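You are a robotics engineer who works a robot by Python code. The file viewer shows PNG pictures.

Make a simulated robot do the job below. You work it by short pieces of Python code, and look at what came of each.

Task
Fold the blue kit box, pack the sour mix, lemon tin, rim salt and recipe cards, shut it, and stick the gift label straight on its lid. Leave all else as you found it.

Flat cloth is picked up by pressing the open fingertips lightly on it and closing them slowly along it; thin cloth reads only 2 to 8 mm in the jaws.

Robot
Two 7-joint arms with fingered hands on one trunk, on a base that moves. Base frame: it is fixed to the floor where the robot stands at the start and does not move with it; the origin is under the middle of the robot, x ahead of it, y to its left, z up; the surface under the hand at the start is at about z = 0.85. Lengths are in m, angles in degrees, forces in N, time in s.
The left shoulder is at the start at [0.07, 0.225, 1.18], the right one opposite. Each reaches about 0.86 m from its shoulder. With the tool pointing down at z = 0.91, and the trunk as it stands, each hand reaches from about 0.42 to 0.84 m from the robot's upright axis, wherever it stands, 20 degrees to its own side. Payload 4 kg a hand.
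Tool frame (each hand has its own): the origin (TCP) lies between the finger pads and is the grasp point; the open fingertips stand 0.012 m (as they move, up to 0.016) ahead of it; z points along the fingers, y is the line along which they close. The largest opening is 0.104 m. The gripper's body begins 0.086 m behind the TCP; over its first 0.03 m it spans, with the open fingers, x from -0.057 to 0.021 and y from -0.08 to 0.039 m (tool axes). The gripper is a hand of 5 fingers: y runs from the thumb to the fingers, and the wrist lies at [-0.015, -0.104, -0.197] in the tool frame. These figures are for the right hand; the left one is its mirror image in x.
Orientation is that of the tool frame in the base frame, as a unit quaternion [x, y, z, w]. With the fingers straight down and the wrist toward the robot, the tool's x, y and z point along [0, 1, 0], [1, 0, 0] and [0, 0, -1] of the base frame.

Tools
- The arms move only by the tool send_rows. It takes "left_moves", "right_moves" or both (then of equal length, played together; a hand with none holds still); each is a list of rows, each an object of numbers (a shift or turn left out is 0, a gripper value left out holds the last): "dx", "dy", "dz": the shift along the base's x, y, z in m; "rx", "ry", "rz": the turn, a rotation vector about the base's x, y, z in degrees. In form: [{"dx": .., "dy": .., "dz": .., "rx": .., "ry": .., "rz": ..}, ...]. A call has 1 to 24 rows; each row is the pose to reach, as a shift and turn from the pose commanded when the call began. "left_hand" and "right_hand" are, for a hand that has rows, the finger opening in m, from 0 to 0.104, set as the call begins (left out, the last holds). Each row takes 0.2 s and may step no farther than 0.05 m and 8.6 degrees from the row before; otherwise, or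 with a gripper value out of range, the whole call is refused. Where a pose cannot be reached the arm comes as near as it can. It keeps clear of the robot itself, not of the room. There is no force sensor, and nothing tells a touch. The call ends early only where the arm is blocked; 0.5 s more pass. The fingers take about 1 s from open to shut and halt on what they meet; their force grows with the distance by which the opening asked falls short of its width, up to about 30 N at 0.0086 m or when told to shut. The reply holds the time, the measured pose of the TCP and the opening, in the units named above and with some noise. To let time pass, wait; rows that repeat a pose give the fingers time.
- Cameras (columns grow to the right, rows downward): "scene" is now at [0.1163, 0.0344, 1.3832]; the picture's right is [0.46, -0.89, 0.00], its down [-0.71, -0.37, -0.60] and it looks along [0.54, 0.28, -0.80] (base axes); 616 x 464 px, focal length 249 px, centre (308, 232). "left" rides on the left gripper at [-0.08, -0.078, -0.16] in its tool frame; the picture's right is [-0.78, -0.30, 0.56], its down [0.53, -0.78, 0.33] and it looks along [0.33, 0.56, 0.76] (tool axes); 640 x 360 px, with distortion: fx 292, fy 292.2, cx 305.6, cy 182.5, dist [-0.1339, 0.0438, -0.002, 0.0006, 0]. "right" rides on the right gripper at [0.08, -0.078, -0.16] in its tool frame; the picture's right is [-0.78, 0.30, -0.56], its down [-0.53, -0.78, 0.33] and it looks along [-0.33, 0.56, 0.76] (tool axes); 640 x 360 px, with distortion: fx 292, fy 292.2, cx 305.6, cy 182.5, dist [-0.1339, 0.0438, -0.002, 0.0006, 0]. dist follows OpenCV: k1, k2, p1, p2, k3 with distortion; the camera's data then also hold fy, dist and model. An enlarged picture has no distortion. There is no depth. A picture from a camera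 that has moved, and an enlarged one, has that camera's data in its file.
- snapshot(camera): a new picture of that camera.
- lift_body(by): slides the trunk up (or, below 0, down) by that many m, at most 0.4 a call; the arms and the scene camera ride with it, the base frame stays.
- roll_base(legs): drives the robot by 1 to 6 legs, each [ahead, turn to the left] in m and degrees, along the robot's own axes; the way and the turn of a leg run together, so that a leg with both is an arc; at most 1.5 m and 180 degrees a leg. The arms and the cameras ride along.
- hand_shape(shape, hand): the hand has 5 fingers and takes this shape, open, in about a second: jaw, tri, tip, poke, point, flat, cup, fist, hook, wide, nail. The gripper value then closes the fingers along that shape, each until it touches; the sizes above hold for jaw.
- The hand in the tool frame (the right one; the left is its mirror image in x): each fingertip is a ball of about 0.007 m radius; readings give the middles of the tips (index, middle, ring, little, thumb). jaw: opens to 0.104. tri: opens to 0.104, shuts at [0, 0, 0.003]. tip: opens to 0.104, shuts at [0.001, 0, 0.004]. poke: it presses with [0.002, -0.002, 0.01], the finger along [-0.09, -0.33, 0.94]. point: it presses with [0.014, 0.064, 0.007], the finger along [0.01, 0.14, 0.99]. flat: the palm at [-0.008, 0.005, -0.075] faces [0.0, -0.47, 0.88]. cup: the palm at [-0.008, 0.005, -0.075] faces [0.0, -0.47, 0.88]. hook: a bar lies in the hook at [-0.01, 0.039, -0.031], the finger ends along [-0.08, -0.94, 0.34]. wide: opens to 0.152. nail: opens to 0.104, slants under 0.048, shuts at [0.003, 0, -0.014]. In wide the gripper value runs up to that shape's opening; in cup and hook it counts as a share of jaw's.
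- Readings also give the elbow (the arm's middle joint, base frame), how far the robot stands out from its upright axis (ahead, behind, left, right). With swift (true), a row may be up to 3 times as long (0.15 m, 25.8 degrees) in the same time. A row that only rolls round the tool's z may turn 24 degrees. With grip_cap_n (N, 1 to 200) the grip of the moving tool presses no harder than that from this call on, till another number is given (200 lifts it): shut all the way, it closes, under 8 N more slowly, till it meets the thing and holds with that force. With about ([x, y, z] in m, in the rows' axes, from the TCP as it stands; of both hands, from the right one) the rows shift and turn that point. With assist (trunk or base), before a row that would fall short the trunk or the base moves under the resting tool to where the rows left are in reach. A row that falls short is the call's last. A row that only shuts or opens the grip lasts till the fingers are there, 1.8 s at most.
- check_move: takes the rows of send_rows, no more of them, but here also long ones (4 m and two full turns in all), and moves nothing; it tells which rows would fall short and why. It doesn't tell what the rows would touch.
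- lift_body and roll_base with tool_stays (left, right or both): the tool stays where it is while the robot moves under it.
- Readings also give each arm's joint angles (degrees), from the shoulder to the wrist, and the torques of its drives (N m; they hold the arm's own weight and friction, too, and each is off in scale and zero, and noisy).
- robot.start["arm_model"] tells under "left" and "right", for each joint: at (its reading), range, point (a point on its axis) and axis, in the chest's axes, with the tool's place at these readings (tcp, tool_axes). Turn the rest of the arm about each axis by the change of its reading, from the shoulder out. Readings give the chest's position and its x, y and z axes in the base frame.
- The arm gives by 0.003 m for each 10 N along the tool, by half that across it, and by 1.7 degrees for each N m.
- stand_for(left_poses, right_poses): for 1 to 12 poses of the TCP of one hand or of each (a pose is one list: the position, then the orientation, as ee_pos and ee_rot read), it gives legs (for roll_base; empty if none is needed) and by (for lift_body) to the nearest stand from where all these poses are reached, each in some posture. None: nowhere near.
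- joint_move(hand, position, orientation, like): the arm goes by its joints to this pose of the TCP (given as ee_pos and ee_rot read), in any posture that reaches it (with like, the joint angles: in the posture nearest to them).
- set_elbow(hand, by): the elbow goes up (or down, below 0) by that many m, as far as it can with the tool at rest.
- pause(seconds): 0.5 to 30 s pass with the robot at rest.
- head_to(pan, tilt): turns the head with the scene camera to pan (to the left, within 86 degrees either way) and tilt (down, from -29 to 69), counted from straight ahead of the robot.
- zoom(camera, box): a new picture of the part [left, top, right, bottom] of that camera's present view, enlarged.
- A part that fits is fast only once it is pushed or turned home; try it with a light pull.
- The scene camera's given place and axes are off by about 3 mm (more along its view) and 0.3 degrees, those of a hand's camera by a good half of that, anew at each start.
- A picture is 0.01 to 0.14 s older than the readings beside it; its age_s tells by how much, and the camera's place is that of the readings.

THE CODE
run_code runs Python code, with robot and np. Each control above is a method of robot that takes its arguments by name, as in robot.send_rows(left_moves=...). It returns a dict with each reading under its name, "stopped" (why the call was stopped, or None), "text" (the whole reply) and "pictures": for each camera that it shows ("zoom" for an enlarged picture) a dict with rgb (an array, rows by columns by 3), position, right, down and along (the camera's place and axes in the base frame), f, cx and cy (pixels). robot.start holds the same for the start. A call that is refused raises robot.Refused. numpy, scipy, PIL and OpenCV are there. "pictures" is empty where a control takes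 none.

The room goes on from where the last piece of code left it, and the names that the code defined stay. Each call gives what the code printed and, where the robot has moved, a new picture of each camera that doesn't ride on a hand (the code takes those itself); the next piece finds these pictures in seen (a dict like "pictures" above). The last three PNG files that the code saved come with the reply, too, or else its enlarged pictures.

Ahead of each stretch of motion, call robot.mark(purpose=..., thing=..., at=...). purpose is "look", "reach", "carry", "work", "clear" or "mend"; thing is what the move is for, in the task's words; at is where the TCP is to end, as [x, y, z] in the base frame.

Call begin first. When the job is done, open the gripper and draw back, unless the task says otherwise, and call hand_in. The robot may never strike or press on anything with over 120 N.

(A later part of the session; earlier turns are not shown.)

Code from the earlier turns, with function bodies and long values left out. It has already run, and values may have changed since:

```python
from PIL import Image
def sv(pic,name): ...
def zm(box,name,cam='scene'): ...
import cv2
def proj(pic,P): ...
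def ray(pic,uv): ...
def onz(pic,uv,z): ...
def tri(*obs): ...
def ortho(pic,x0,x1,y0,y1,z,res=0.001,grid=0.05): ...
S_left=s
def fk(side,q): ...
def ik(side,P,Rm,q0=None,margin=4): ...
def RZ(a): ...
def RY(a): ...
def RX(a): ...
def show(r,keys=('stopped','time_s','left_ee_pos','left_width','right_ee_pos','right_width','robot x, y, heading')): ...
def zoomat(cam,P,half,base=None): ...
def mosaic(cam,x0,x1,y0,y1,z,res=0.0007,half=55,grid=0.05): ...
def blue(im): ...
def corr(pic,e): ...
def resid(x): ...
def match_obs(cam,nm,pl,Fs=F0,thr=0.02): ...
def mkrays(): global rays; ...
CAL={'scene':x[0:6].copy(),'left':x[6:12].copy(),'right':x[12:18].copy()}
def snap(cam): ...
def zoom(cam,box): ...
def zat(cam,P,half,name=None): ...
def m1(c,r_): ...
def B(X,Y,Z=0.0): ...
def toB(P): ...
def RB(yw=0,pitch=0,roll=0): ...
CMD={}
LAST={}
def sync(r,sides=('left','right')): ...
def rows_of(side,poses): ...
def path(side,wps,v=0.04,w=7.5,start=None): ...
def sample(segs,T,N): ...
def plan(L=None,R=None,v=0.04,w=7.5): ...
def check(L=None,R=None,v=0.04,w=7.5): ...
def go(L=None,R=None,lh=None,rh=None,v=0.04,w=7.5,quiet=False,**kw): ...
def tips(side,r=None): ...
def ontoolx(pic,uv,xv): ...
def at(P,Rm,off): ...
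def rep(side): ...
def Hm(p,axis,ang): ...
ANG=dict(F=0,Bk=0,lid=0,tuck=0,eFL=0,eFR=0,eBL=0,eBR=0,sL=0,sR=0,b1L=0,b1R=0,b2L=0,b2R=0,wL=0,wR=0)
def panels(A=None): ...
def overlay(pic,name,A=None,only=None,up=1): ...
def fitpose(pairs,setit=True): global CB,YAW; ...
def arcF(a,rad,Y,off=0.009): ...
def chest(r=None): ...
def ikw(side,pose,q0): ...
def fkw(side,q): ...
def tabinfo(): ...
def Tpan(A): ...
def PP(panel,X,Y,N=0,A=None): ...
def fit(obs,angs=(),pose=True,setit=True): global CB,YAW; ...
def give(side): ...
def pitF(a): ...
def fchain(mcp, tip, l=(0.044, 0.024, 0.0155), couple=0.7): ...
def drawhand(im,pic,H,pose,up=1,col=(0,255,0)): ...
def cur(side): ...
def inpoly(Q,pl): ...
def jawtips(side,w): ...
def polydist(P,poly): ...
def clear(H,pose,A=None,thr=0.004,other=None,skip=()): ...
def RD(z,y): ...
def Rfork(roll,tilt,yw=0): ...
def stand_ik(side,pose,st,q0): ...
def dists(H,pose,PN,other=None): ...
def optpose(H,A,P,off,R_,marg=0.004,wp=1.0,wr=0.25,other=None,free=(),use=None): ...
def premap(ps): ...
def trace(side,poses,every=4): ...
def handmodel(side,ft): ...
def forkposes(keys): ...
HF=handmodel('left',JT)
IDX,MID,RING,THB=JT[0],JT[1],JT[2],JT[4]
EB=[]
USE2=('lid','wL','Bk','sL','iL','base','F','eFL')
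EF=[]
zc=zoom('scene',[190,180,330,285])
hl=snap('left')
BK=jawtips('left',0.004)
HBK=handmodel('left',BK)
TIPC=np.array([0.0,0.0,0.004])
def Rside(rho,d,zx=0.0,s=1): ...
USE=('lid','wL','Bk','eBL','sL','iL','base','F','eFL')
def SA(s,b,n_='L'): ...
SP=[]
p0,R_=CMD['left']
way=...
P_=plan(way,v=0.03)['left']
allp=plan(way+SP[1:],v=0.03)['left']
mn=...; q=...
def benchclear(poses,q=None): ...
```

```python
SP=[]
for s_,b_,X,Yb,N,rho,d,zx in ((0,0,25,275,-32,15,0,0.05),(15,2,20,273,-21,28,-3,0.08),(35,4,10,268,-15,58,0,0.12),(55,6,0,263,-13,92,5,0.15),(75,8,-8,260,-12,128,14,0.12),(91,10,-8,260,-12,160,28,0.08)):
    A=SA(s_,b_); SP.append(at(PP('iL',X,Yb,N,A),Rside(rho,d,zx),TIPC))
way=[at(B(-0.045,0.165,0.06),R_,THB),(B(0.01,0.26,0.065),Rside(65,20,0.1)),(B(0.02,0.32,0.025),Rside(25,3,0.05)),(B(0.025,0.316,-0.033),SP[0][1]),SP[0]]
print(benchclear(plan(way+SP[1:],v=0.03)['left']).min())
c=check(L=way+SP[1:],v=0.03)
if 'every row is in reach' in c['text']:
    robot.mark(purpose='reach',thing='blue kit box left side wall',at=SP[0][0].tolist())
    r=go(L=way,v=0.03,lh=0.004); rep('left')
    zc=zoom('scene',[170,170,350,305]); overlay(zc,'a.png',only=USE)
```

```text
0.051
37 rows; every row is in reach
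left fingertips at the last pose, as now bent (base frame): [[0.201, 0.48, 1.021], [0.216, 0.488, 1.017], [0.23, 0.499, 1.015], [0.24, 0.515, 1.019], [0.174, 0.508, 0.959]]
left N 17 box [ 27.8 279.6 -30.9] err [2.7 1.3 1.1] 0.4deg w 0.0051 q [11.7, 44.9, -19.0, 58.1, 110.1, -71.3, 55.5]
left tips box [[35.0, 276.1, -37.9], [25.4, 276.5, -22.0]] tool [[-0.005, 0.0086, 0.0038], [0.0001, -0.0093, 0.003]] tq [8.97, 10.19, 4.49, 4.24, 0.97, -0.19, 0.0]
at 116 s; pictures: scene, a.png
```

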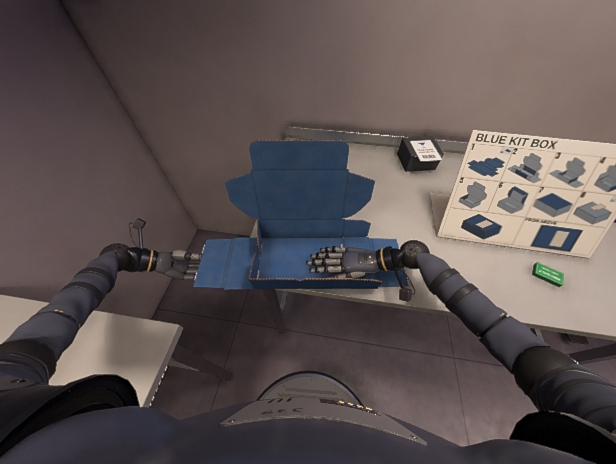

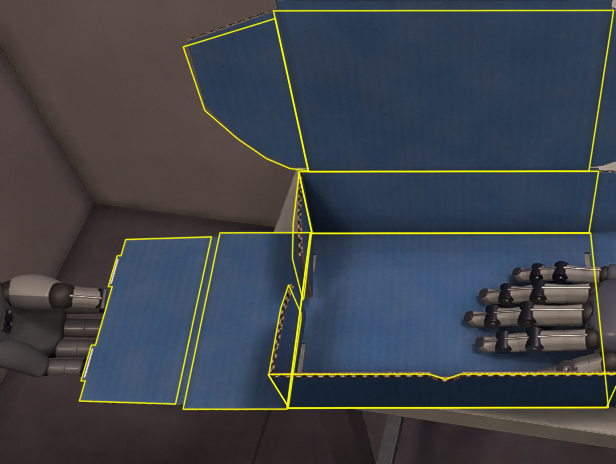

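```python
robot.mark(purpose='work',thing='blue kit box left side wall',at=SP[-1][0].tolist())
r=go(L=SP[1:],v=0.02); give('left'); give('right')
A=SA(91,10)
zc=zoom('scene',[190,170,350,290]); overlay(zc,'a.png',A,only=USE); hr=snap('right'); hl=snap('left'); overlay(hl,'b.png',A,only=USE); sv(hr,'c.png')
```

```text
left N 22 box [ -9.  128.4 139.7] err [-0.6 -0.2  1. ] 0.4deg w 0.0034 q [0.4, 19.1, 11.4, 93.5, 115.2, -78.9, -68.4]
left give tool mm [-0.9  0.6 -0.5] rot tool deg [-0.12  0.25  0.22] box mm [-0.7 -0.1  1. ]
right give tool mm [ -3.5   8.8 -12.1] rot tool deg [-3.88 -0.71 -0.43] box mm [ 4.   4.1 14.3]
at 121 s; pictures: scene, a.png, b.png, c.png
```

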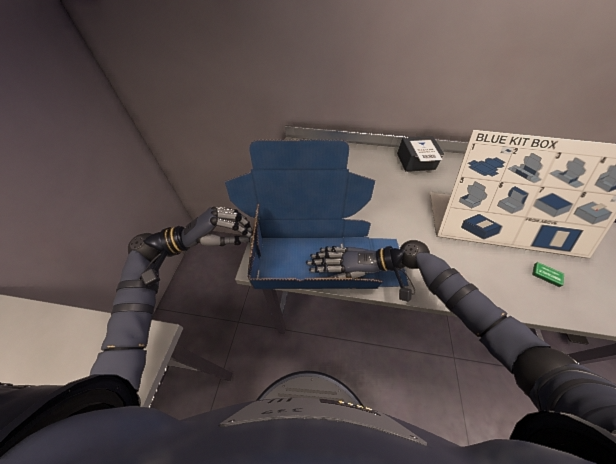

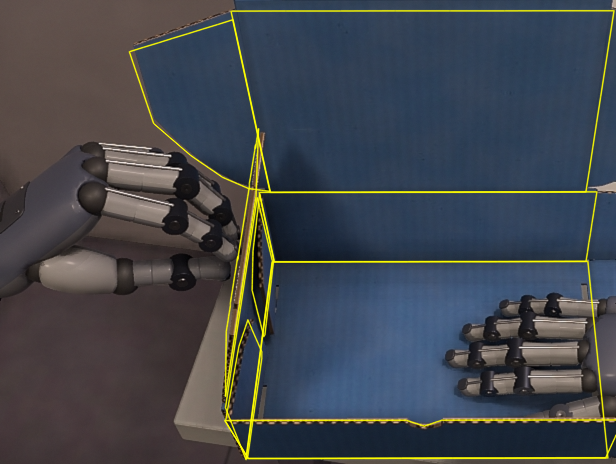

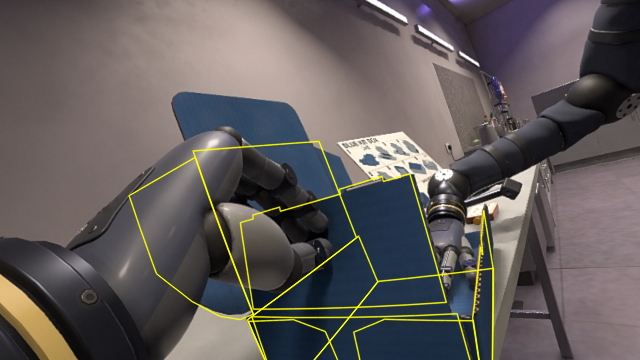

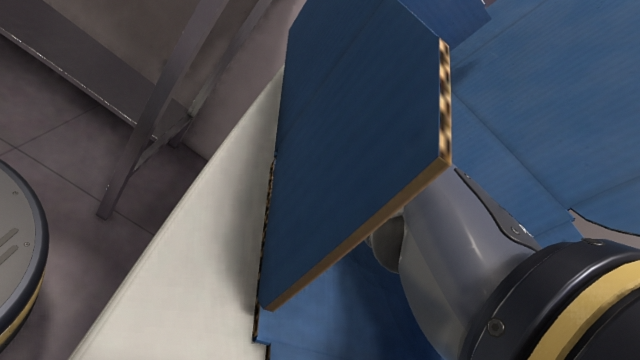

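```python
def MIDw(w,side='left'): return jawtips(side,w)[1]
p1=at(PP('iL',-8,259,-12,SA(94,25)),Rside(175,45,0.03),TIPC)
p2=at(PP('iL',4,260,-10,SA(95,45)),RB(-90,28),MIDw(0.004))
r=go(L=[p1,p2],v=0.012); give('left')
A=SA(95,45); zc=zoom('scene',[190,170,350,290]); overlay(zc,'a.png',A,only=USE); overlay(snap('left'),'b.png',A,only=USE)
H5=handmodel('left',jawtips('left',0.05))
for s_,b_,p_ in ((95,60,22),(95,75,17),(95,88,12)):
    A=SA(s_,b_); ps=at(PP('iL',4,262,-10,A),RB(-90,p_),MIDw(0.05)); print(clear(H5,ps,A,thr=0.01),np.round(toB(ps[0]+ps[1]@jawtips('left',0.05)[4])*1000))
```

```text
left N 6 box [ -6.5  93.8 124. ] err [ 0.5  0.3 -0.1] 0.1deg w 0.0036 q [15.2, 29.8, -7.9, 101.3, 93.4, -83.8, -63.7]
left give tool mm [ 0.5 -0.2  0.1] rot tool deg [ 0.01  0.06 -0.09] box mm [ 0.5  0.1 -0.1]
iL:i3=2 iL:m3=2 iL:r3=6 [ -7. 133.  93.]
iL:i3=2 iL:m3=2 sL:t3=3 iL:r3=6 iL:t3=6 [ -7. 128.  86.]
sL:t3=-1 iL:i3=2 iL:m3=2 eFL:t3=5 iL:t3=5 iL:r3=6 [ -7. 125.  79.]
at 122 s; pictures: scene, a.png, b.png
```

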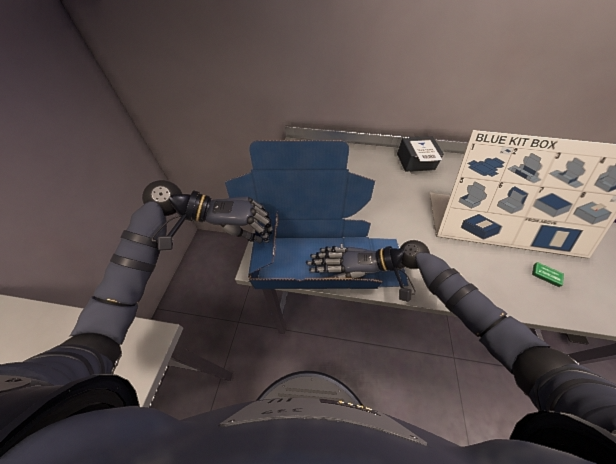

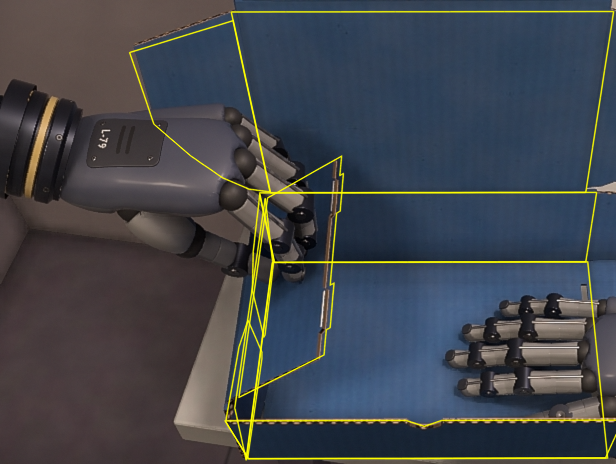

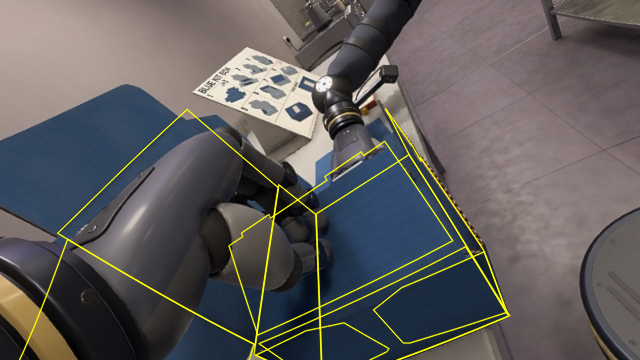

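```python
w_=0.058; H5=handmodel('left',jawtips('left',w_)); Lw=[]
for s_,b_,p_,st in ((92,52,25,0.016),(92,70,19,0.011),(92,88,14,0.011),(91,103,6,0.011)):
    A=SA(s_,b_); ps=at(PP('iL',4,262,-10,A),RB(-90,p_),MIDw(w_)); Lw.append(ps+(st,)); print(clear(H5,ps,A,thr=0.01),np.round(toB(ps[0]+ps[1]@jawtips('left',w_)[4])*1000))
r=go(L=Lw,lh=w_); give('left'); rep('left')
zc=zoom('scene',[200,195,330,293]); overlay(zc,'a.png',A,only=USE); hl=snap('left'); overlay(hl,'b.png',A,only=USE); sv(zoom('left',[280,130,600,310]),'c.png')
```

```text
iL:i3=2 iL:m3=2 iL:r3=5 [ -7. 150.  94.]
iL:i3=2 iL:m3=2 iL:r3=6 [ -7. 142.  88.]
iL:i3=2 iL:m3=2 iL:r3=6 sL:t3=7 [ -7. 138.  78.]
iL:i3=2 iL:m3=2 iL:r3=6 sL:t3=7 [ -7. 139.  75.]
left N 6 box [ -5.  102.4  83.9] err [2.  0.2 1.6] 0.1deg w 0.0582 q [21.1, 32.5, -19.8, 104.2, 75.8, -86.5, -53.8]
left give tool mm [ 2.   0.5 -1.6] rot tool deg [-0.11 -0.06 -0.05] box mm [ 2.  -0.3  1.6]
left tips box [[-10.4, 65.7, 84.2], [-5.0, 138.3, 76.6]] tool [[-0.0054, 0.0365, 0.0036], [0.0001, -0.0365, 0.0034]] tq [9.65, 4.5, 4.03, 4.95, 0.55, 0.46, -0.03]
at 124 s; pictures: scene, a.png, b.png, c.png
```

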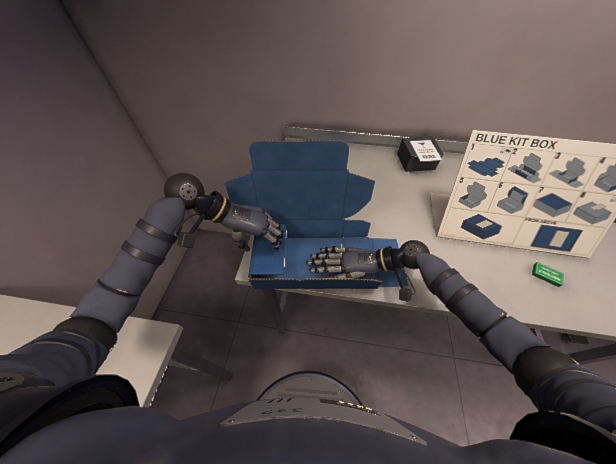

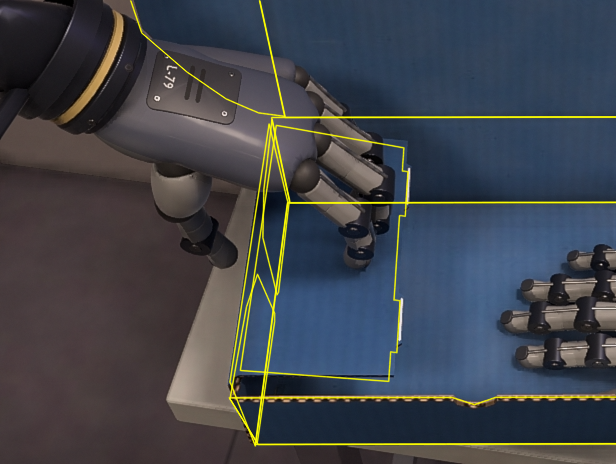

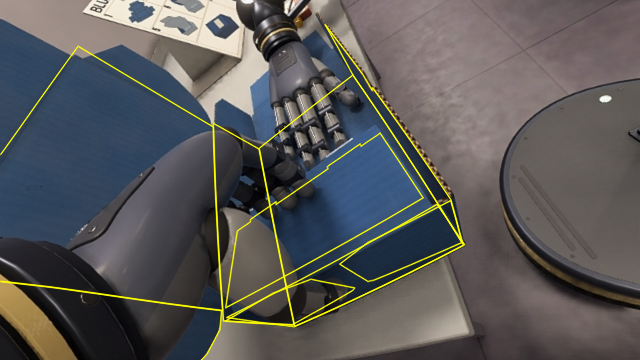

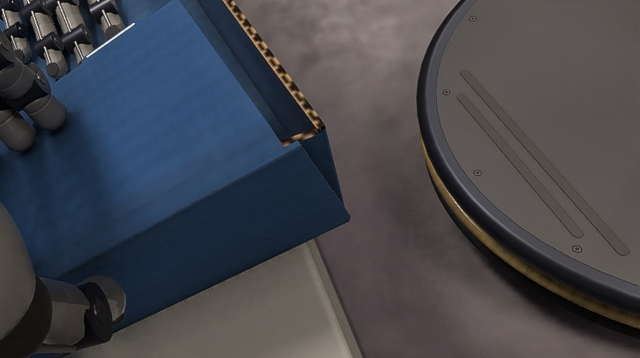

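```python
def rollpose(b_,Yb,w_,n_='L',s_=90.5,X=4,p_=0,side='left',N=-9.5):
    A=SA(s_,b_,n_); sg=1 if n_=='L' else -1
    return at(PP('i'+n_,X,Yb*sg,N,A),RB(-90*sg,p_),MIDw(w_,side)),A
def rollstep(specs,w_,n_='L',side='left',v=0.008,run=True):
    H_=handmodel(side,jawtips(side,w_)); W=[]
    for b_,Yb,p_ in specs:
        ps,A=rollpose(b_,Yb,w_,n_,p_=p_,side=side); W.append(ps); print(b_,clear(H_,ps,A,thr=0.006),'thumb',np.round(toB(ps[0]+ps[1]@jawtips(side,w_)[4])*1000),'tcp',np.round(toB(ps[0])*1000))
    if run:
        r=go(**{side[0].upper():W,side[0]+'h':w_},v=v); give(side); rep(side)
    return A
A=rollstep([(118,261,2),(136,262,0)],0.045)
A=rollstep([(148,262,0),(158,261,0)],0.028)
zc=zoom('scene',[200,195,330,293]); overlay(zc,'a.png',A,only=USE); hl=snap('left'); overlay(hl,'b.png',A,only=USE); sv(zoom('left',[280,100,600,280]),'c.png')
```

```text
118 sL:t3=-3 iL:i3=1 iL:m3=1 eFL:t3=2 iL:r3=5 thumb [ -7. 130.  68.] tcp [ -7. 100.  72.]
136 iL:i3=1 iL:m3=1 sL:t3=3 iL:r3=5 thumb [ -7. 136.  54.] tcp [ -7. 105.  57.]
left N 4 box [ -4.4 109.7  59.9] err [1.5 4.8 3. ] 0.5deg w 0.0378 q [22.3, 32.4, -24.1, 103.3, 69.8, -87.0, -52.7]
left give tool mm [ 2.6 -4.3 -3. ] rot tool deg [0.43 0.28 0.1 ] box mm [2.6 4.3 3. ]
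left tips box [[-10.3, 88.7, 56.3], [-4.9, 134.3, 58.0]] tool [[-0.0059, 0.0211, 0.0034], [-0.0005, -0.0246, 0.0021]] tq [8.52, 0.34, 1.73, 4.57, 1.19, 1.07, 0.0]
148 sL:t3=-7 eFL:t3=-3 sL:t2=1 iL:i3=1 iL:m3=1 iL:r3=4 eFL:t2=5 thumb [ -7. 126.  45.] tcp [ -7. 104.  48.]
158 sL:t3=0 iL:i3=1 iL:m3=1 eFL:t3=4 iL:r3=4 thumb [ -7. 133.  40.] tcp [ -7. 111.  43.]
left N 3 box [ -4.9 115.   49. ] err [1.1 4.2 5.8] 0.5deg w 0.026 q [21.1, 32.9, -23.9, 102.2, 69.8, -85.6, -54.6]
left give tool mm [ 2.1 -3.8 -5.8] rot tool deg [ 0.3   0.38 -0.03] box mm [2.1 3.8 5.8]
left tips box [[-11.2, 99.1, 46.7], [-5.0, 130.2, 48.3]] tool [[-0.0063, 0.0159, 0.0022], [-0.0001, -0.0152, 0.0008]] tq [6.19, 0.54, 0.37, 3.43, 0.76, 1.01, -0.05]
at 127 s; pictures: scene, a.png, b.png, c.png
```

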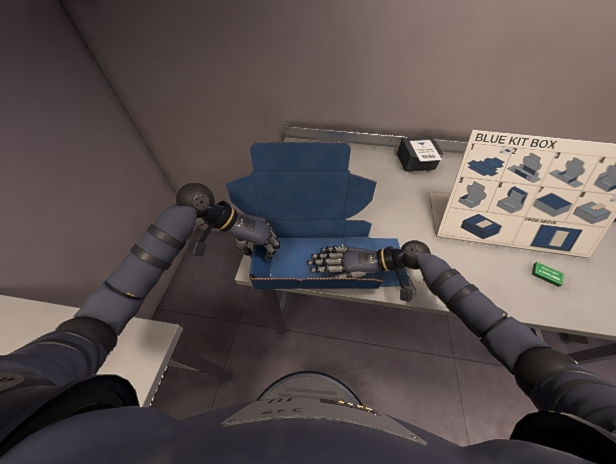

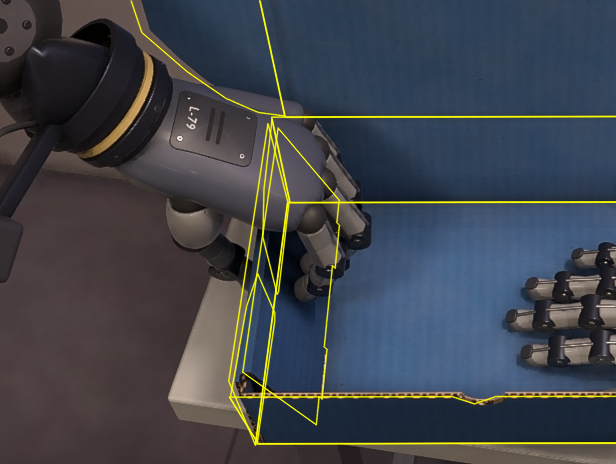

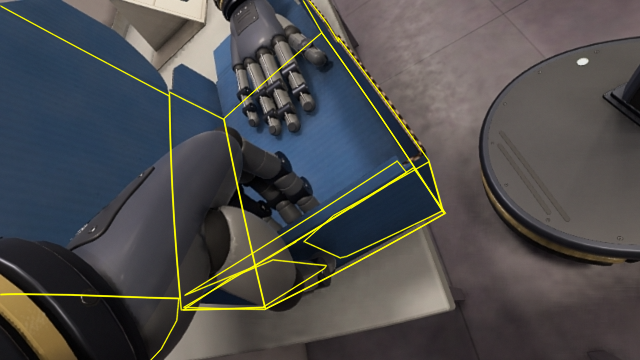

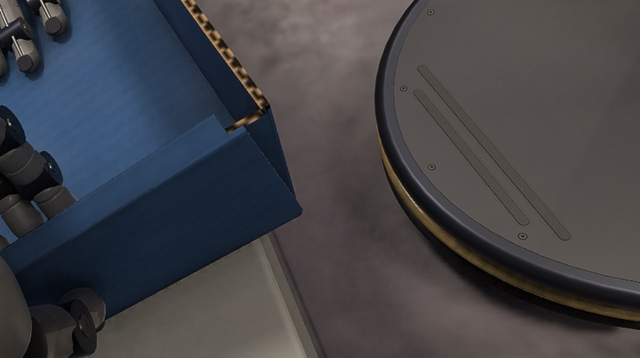

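```python
def bright(pic,name,g=2.0,up=2):
    im=np.clip(np.asarray(pic['rgb']).astype(float)*g,0,255).astype(np.uint8); Image.fromarray(cv2.resize(im,None,fx=up,fy=up,interpolation=cv2.INTER_CUBIC)).save(name)
bright(zoom('scene',[225,222,315,290]),'a.png'); hr=snap('right'); bright(hr,'b.png',1.5); print(LAST['r']['left_fingertips']); print(np.round([toB(p)*1000 for p in tips('left')],1))
```

```text
[[-0.0063, 0.0159, 0.0022], [0.0112, 0.0175, 0.0018], [0.0273, 0.0194, -0.0002], [0.043, 0.021, -0.012], [-0.0001, -0.0152, 0.0008]]
[[-11.2  99.1  46.7]
 [  6.3  97.5  47.2]
 [ 22.4  95.6  49.3]
 [ 38.   94.   61.2]
 [ -5.  130.2  48.3]]
at 127 s; pictures: a.png, b.png
```

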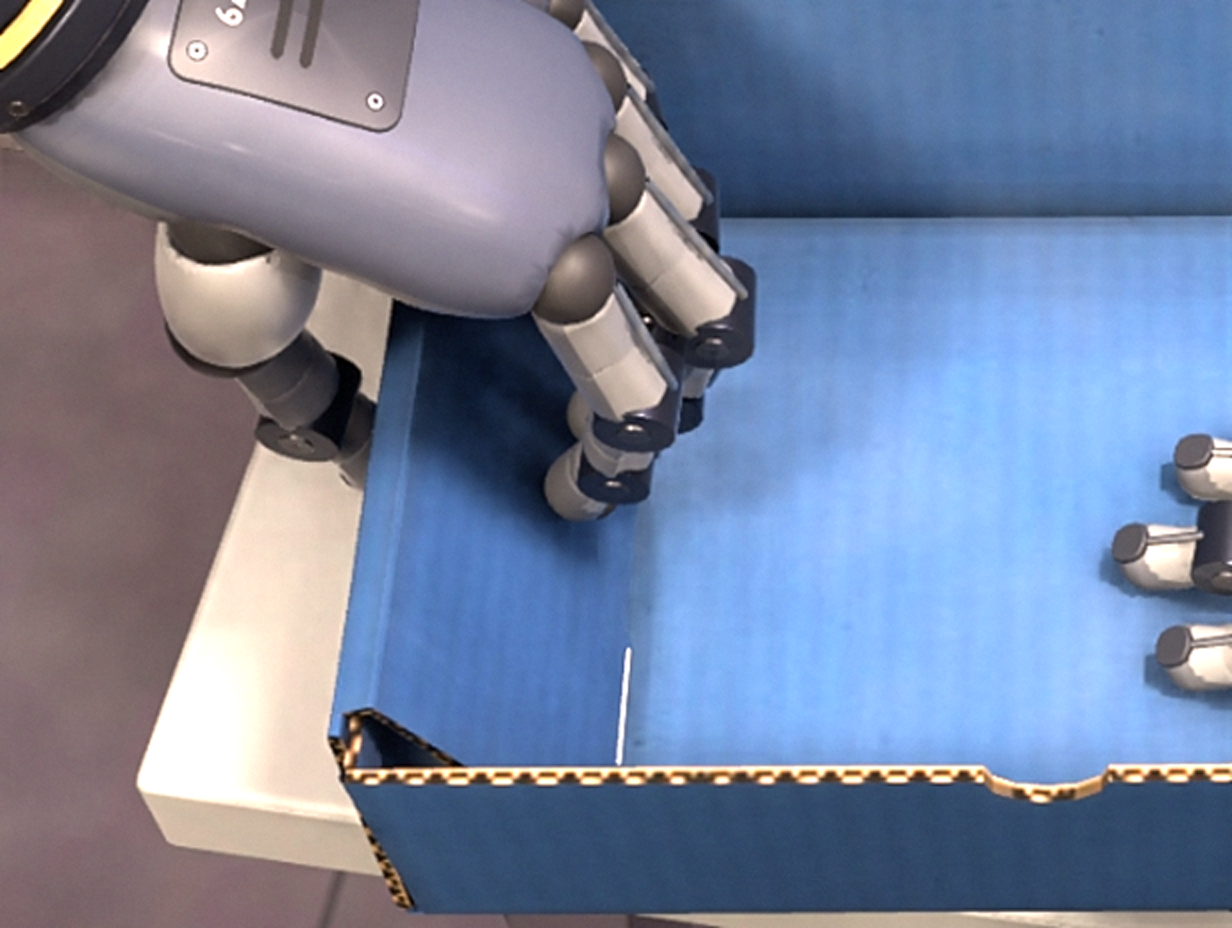

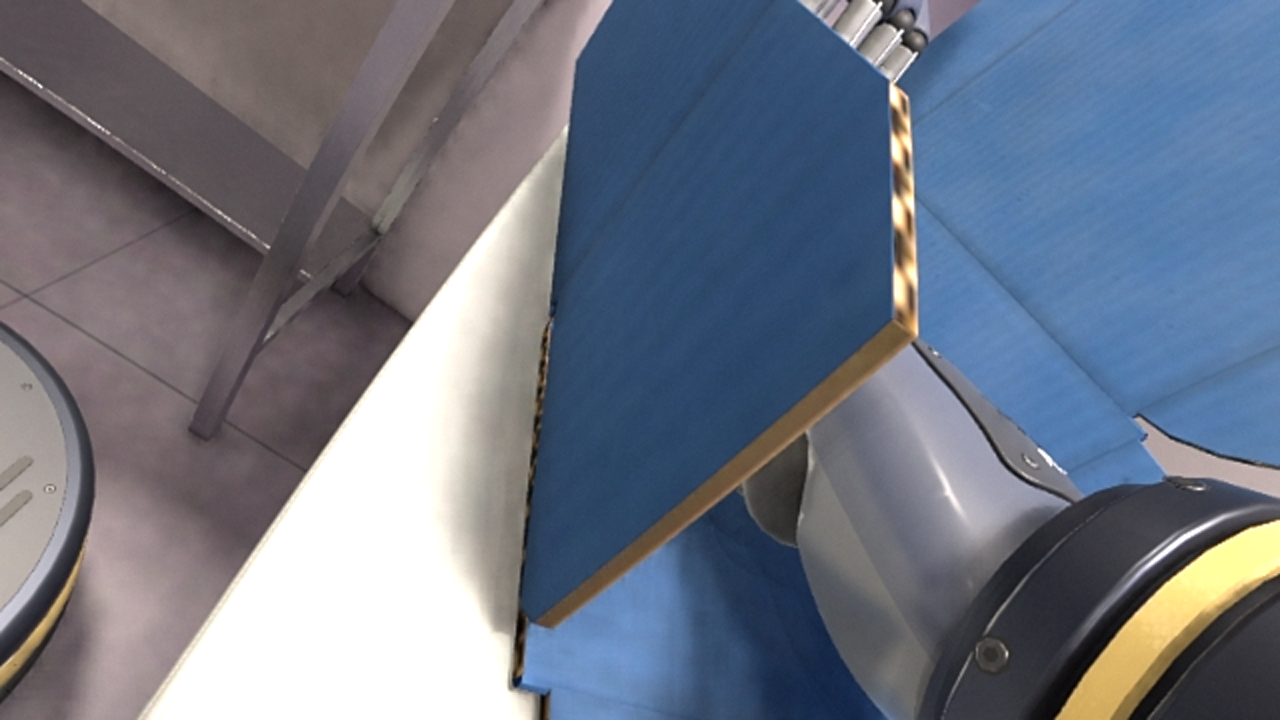

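```python
r=go(L=[(B(-0.006,0.116,0.048),RB(-90,0),0.004),(B(-0.006,0.1205,0.047),RB(-90,0),0.0015)],lh=0.0,grip_cap_n=20); give('left'); rep('left')
bright(zoom('scene',[225,222,315,290]),'a.png'); bright(zoom('left',[240,100,560,280]),'b.png',1.5)
```

```text
left N 5 box [ -3.1 121.1  45.5] err [ 2.7  1.2 -1.5] 0.2deg w 0.0135 q [20.6, 33.5, -23.4, 101.4, 70.9, -85.5, -55.9]
left give tool mm [ 2.9 -0.6  1.5] rot tool deg [ 0.01 -0.11  0.1 ] box mm [ 2.9  0.6 -1.5]
left tips box [[-9.4, 109.0, 42.6], [-4.2, 130.2, 45.2]] tool [[-0.0063, 0.0121, 0.0029], [-0.0011, -0.0091, 0.0003]] tq [14.3, 3.5, 5.99, 7.0, 1.47, 1.13, 0.02]
at 129 s; pictures: scene, a.png, b.png
```

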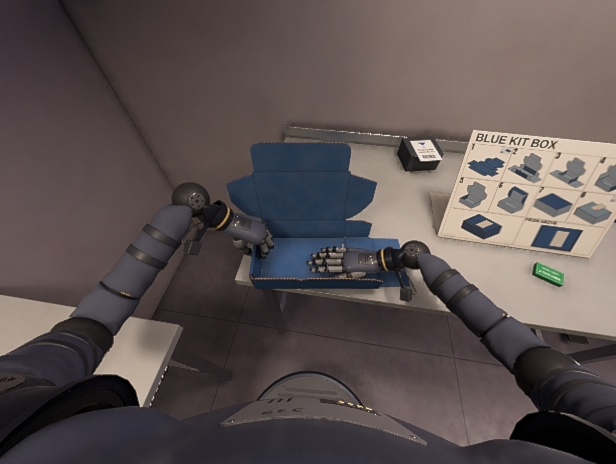

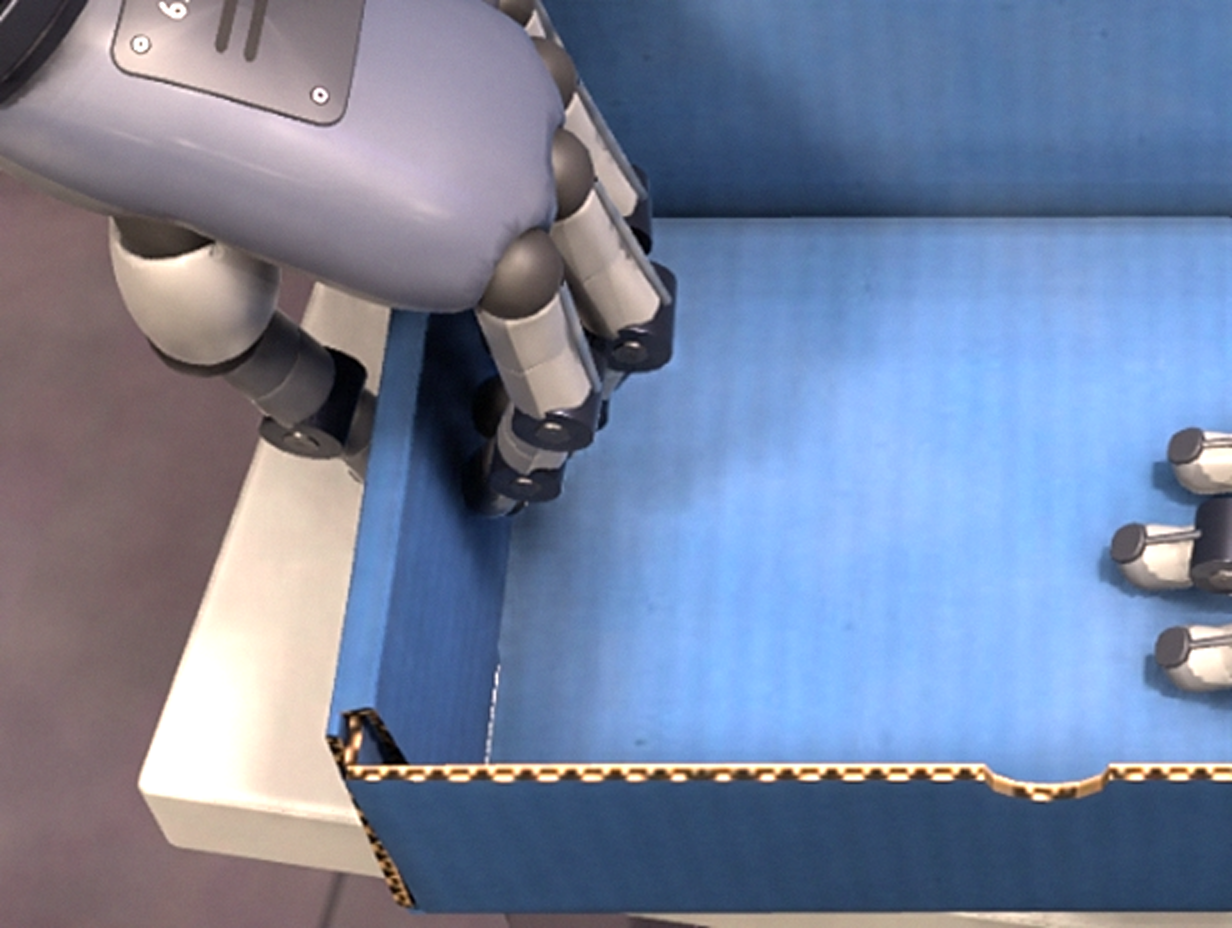

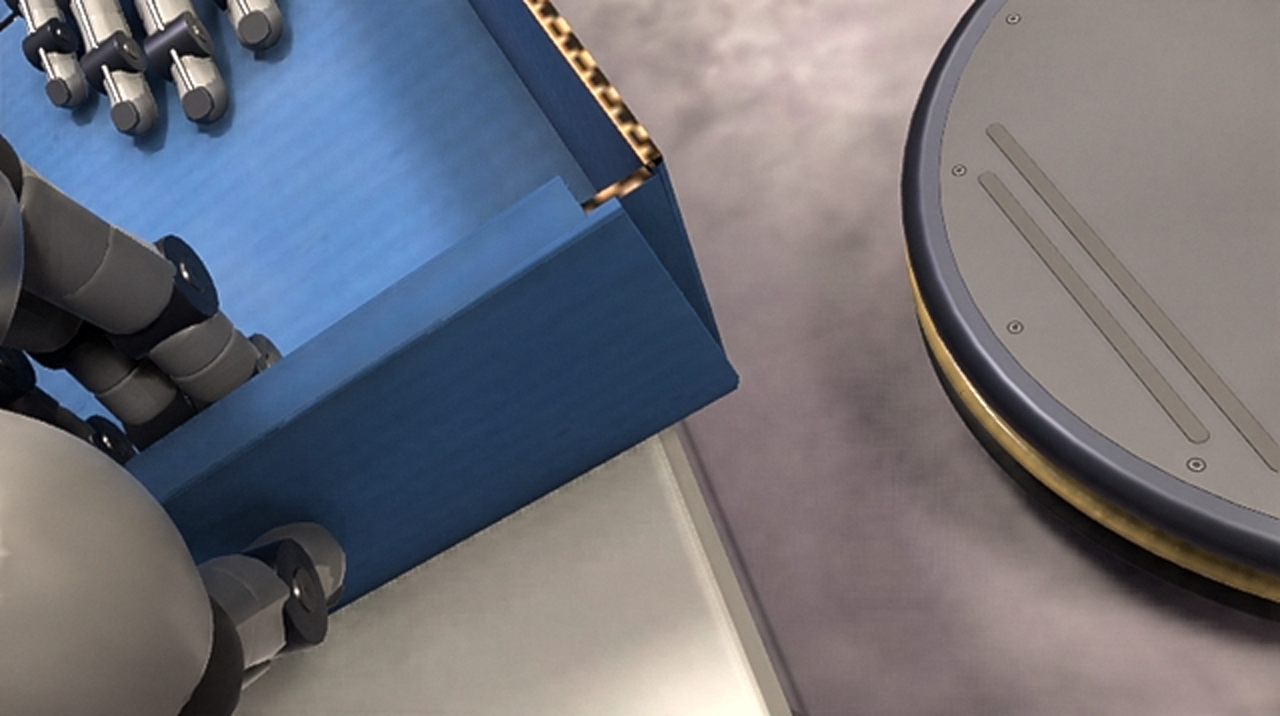

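```python
bright(zoom('scene',[248,255,278,281]),'a.png',2.0,1)
r=go(L=[(B(-0.005,0.121,0.0425),RB(-90,0),0.002)],quiet=True); give('left')
bright(zoom('scene',[248,255,278,281]),'b.png',2.0,1)
robot.mark(purpose='clear',thing='blue kit box left side wall',at=B(-0.005,0.121,0.06).tolist())
r=go(L=[(B(-0.005,0.121,0.046),RB(-90,0),0.002),(B(-0.005,0.121,0.048),RB(-90,0),0.001)],lh=0.04); give('left'); rep('left')
bright(zoom('scene',[225,222,315,290]),'c.png')
```

```text
left give tool mm [ 2.1 -0.  -2.6] rot tool deg [0.1  0.13 0.08] box mm [2.1 0.  2.6]
left N 4 box [ -3.7 120.8  48.6] err [1.3 0.1 0.6] 0.2deg w 0.0412 q [20.9, 33.6, -23.3, 101.7, 71.0, -85.6, -55.6]
left give tool mm [ 1.3  0.2 -0.6] rot tool deg [ 0.1   0.13 -0.03] box mm [ 1.3 -0.2  0.6]
left tips box [[-10.5, 92.1, 45.4], [-3.9, 147.7, 45.2]] tool [[-0.0068, 0.0287, 0.0031], [-0.0002, -0.0269, 0.0034]] tq [10.55, 4.42, 4.52, 4.91, 0.44, 0.28, -0.03]
at 132 s; pictures: scene, a.png, b.png, c.png
```

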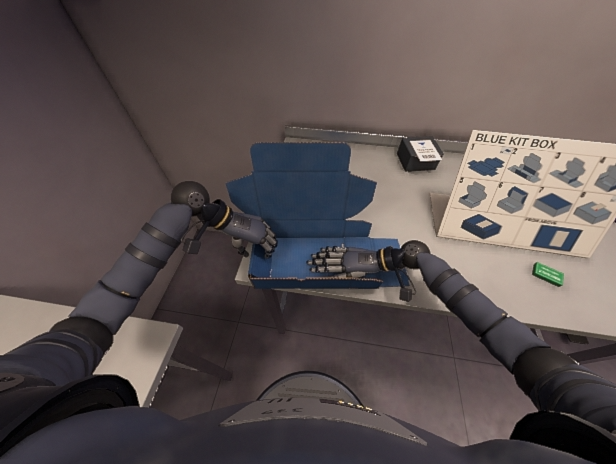

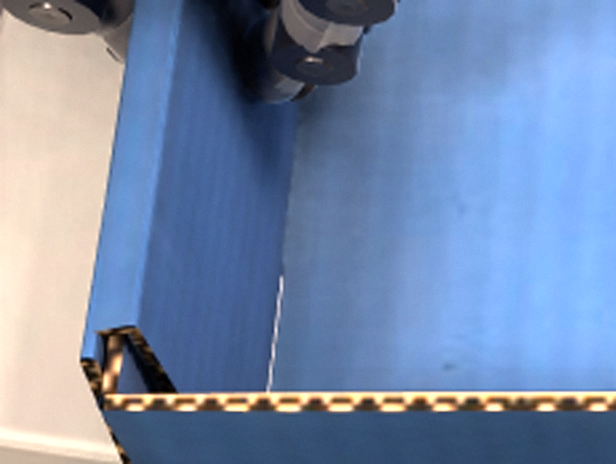

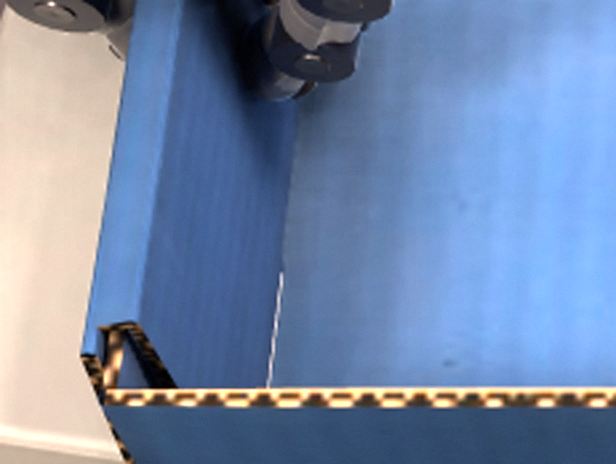

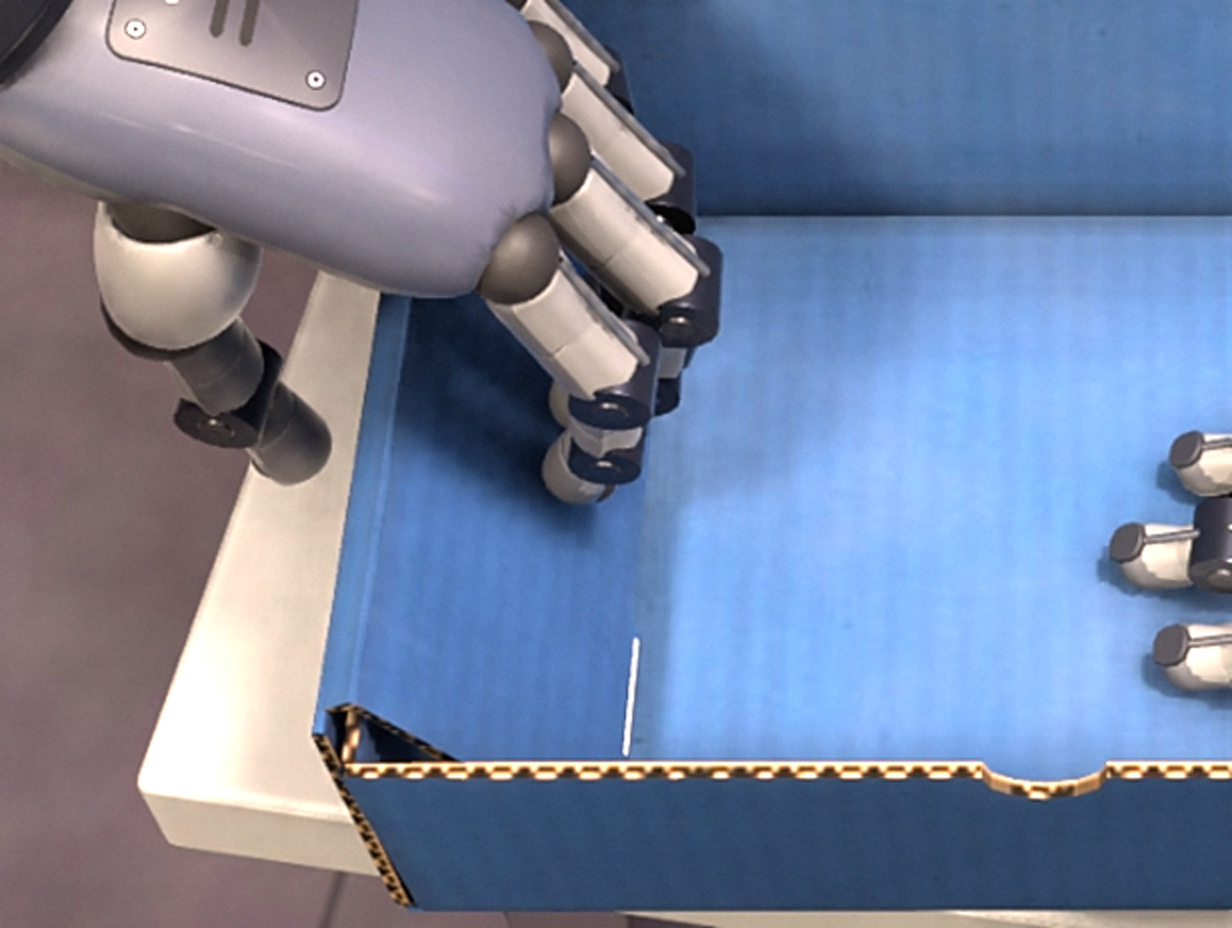

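```python
zq=zoom('scene',[225,222,315,290]); za=zoom('scene',[300,205,420,295]); sv(za,'a.png'); zb=zoom('scene',[235,205,355,295]); bright(zb,'b.png',1.5)
for nm,uv,z_ in (('tab squeezed far',(499,668),0.851),('tab squeezed near',(488,765),0.851),('edge far',(510,515),0.851),('FL bottom',(410,908),0.85),('bridge outer',(331,737),0.932),('bridge inner',(372,708),0.932),('tab now',(637,640),0.853)):
    print(nm,np.round(toB(onz(zq,np.array(uv)/2,z_))*1000,1))
```

```text
tab squeezed far [-29.  109.6  -1. ]
tab squeezed near [-50.5 109.4  -1. ]
edge far [  6.6 111.1  -1. ]
FL bottom [-80.4 121.6  -2. ]
bridge outer [-83.7 120.8  80. ]
bridge inner [-78.1 114.3  80. ]
tab now [-23.8  81.6   1. ]
at 132 s; pictures: a.png, b.png
```

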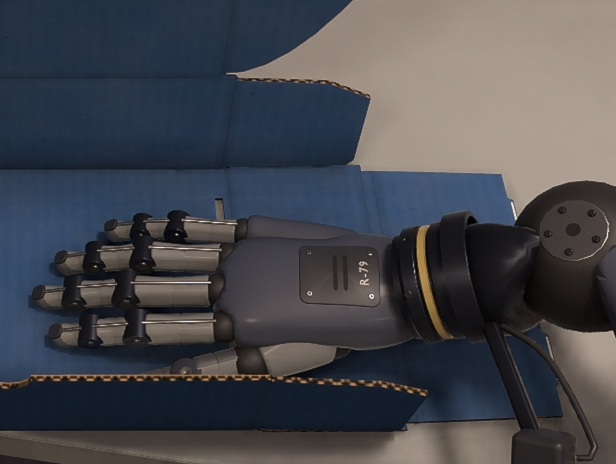

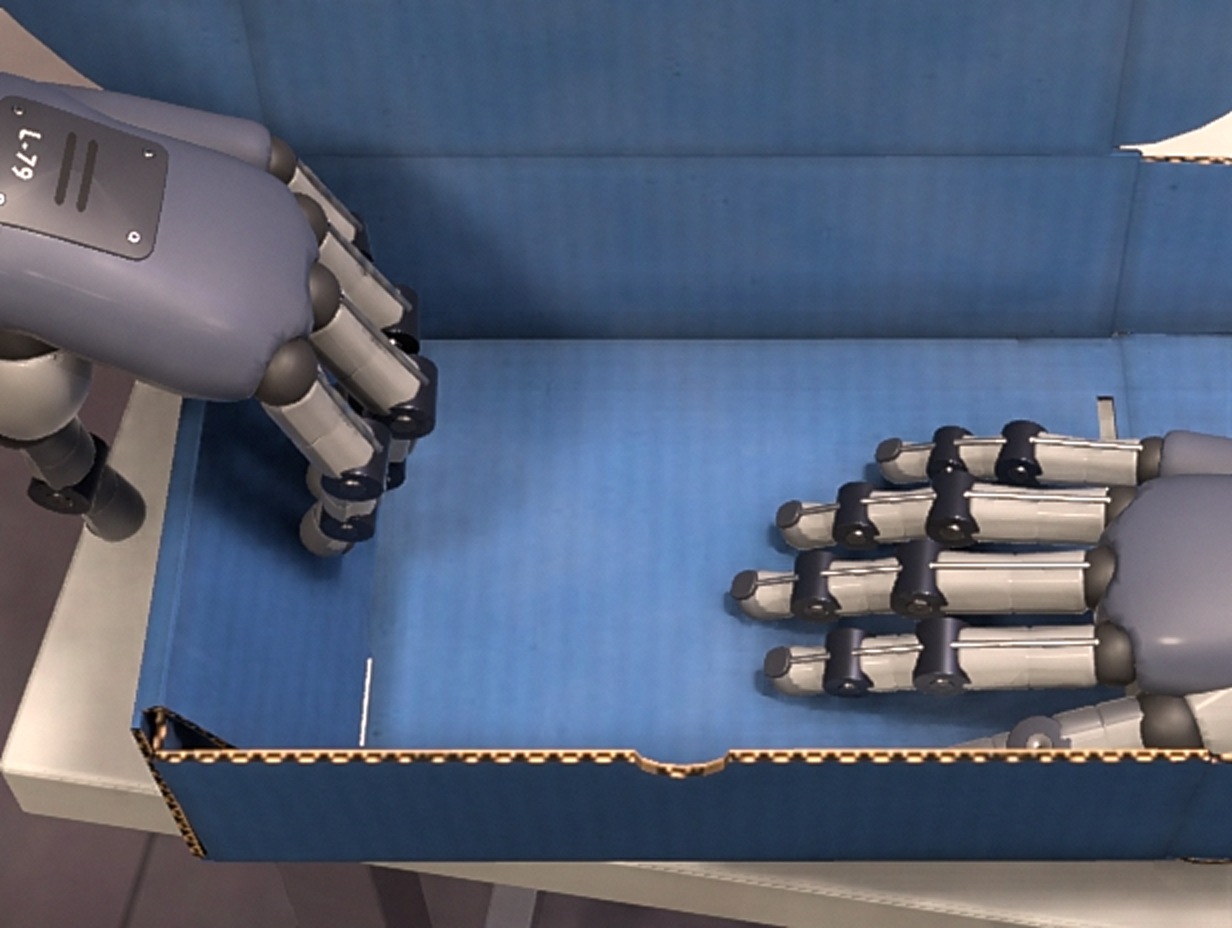

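```python
fit([(za,(501,174),'base',(76,-287)),(za,(561,417),'base',(-76,-287)),(zb,(552,198),'base',(60.3,-119.8)),(zb,(102,429),'base',(-83,123)),(zb,(318,376),'F',(-160,11)),(zb,(364,376),'F',(-160,-11)),(za,(428,392),'eFR',(-142,-200)),(za,(370,96),'eBR',(142,-200))],['F','Bk'])
robot.mark(purpose='mend',thing='blue kit box left side wall tabs',at=B(-0.006,0.122,0.021).tolist())
r=go(L=[(B(-0.008,0.112,0.021),RB(-90,0),0.008)],grip_cap_n=200); give('left'); rep('left')
r=go(L=[(B(-0.008,0.1215,0.021),RB(-90,0),0.004),(B(-0.008,0.1225,0.021),RB(-90,0),0.0004)],lh=0.0); give('left'); rep('left')
zq=zoom('scene',[225,222,315,290]); bright(zq,'a.png'); bright(zoom('left',[240,60,560,240]),'b.png',1.5)
```

```text
pose [ 0.2317  0.3725 13.8993] {'F': np.float64(84.0), 'Bk': np.float64(83.0)} res [-0.7  1.1 -0.  -0.   0.4 -0.1  2.3 -0.1 -0.8  0.4 -0.2  0.5 -1.  -1.
  0.1 -0. ]
left N 4 box [ -6.3 111.6  20.9] err [ 1.8 -0.  -0.1] 0.3deg w 0.0389 q [19.9, 31.5, -25.4, 98.9, 68.5, -82.7, -57.4]
left give tool mm [1.7 0.4 0.1] rot tool deg [ 0.23  0.03 -0.24] box mm [ 1.7 -0.4 -0.1]
left tips box [[-12.5, 84.3, 17.3], [-6.6, 138.5, 17.6]] tool [[-0.0064, 0.0272, 0.0035], [-0.0002, -0.0269, 0.0034]] tq [10.45, 3.75, 3.91, 5.25, 0.53, 0.45, -0.03]
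left N 5 box [ -6.1 127.5  19.4] err [ 0.6  5.3 -1.6] 0.7deg w 0.0224 q [19.3, 33.0, -24.4, 98.7, 69.5, -82.9, -58.6]
left give tool mm [ 1.9 -5.   1.6] rot tool deg [ 0.57  0.07 -0.35] box mm [ 1.9  5.  -1.6]
left tips box [[-11.2, 111.6, 16.8], [-5.8, 134.3, 18.4]] tool [[-0.0052, 0.0159, 0.0024], [0.0004, -0.0068, 0.0011]] tq [12.03, -0.87, 3.59, 8.36, 2.98, 1.58, 0.17]
at 135 s; pictures: scene, a.png, b.png
```

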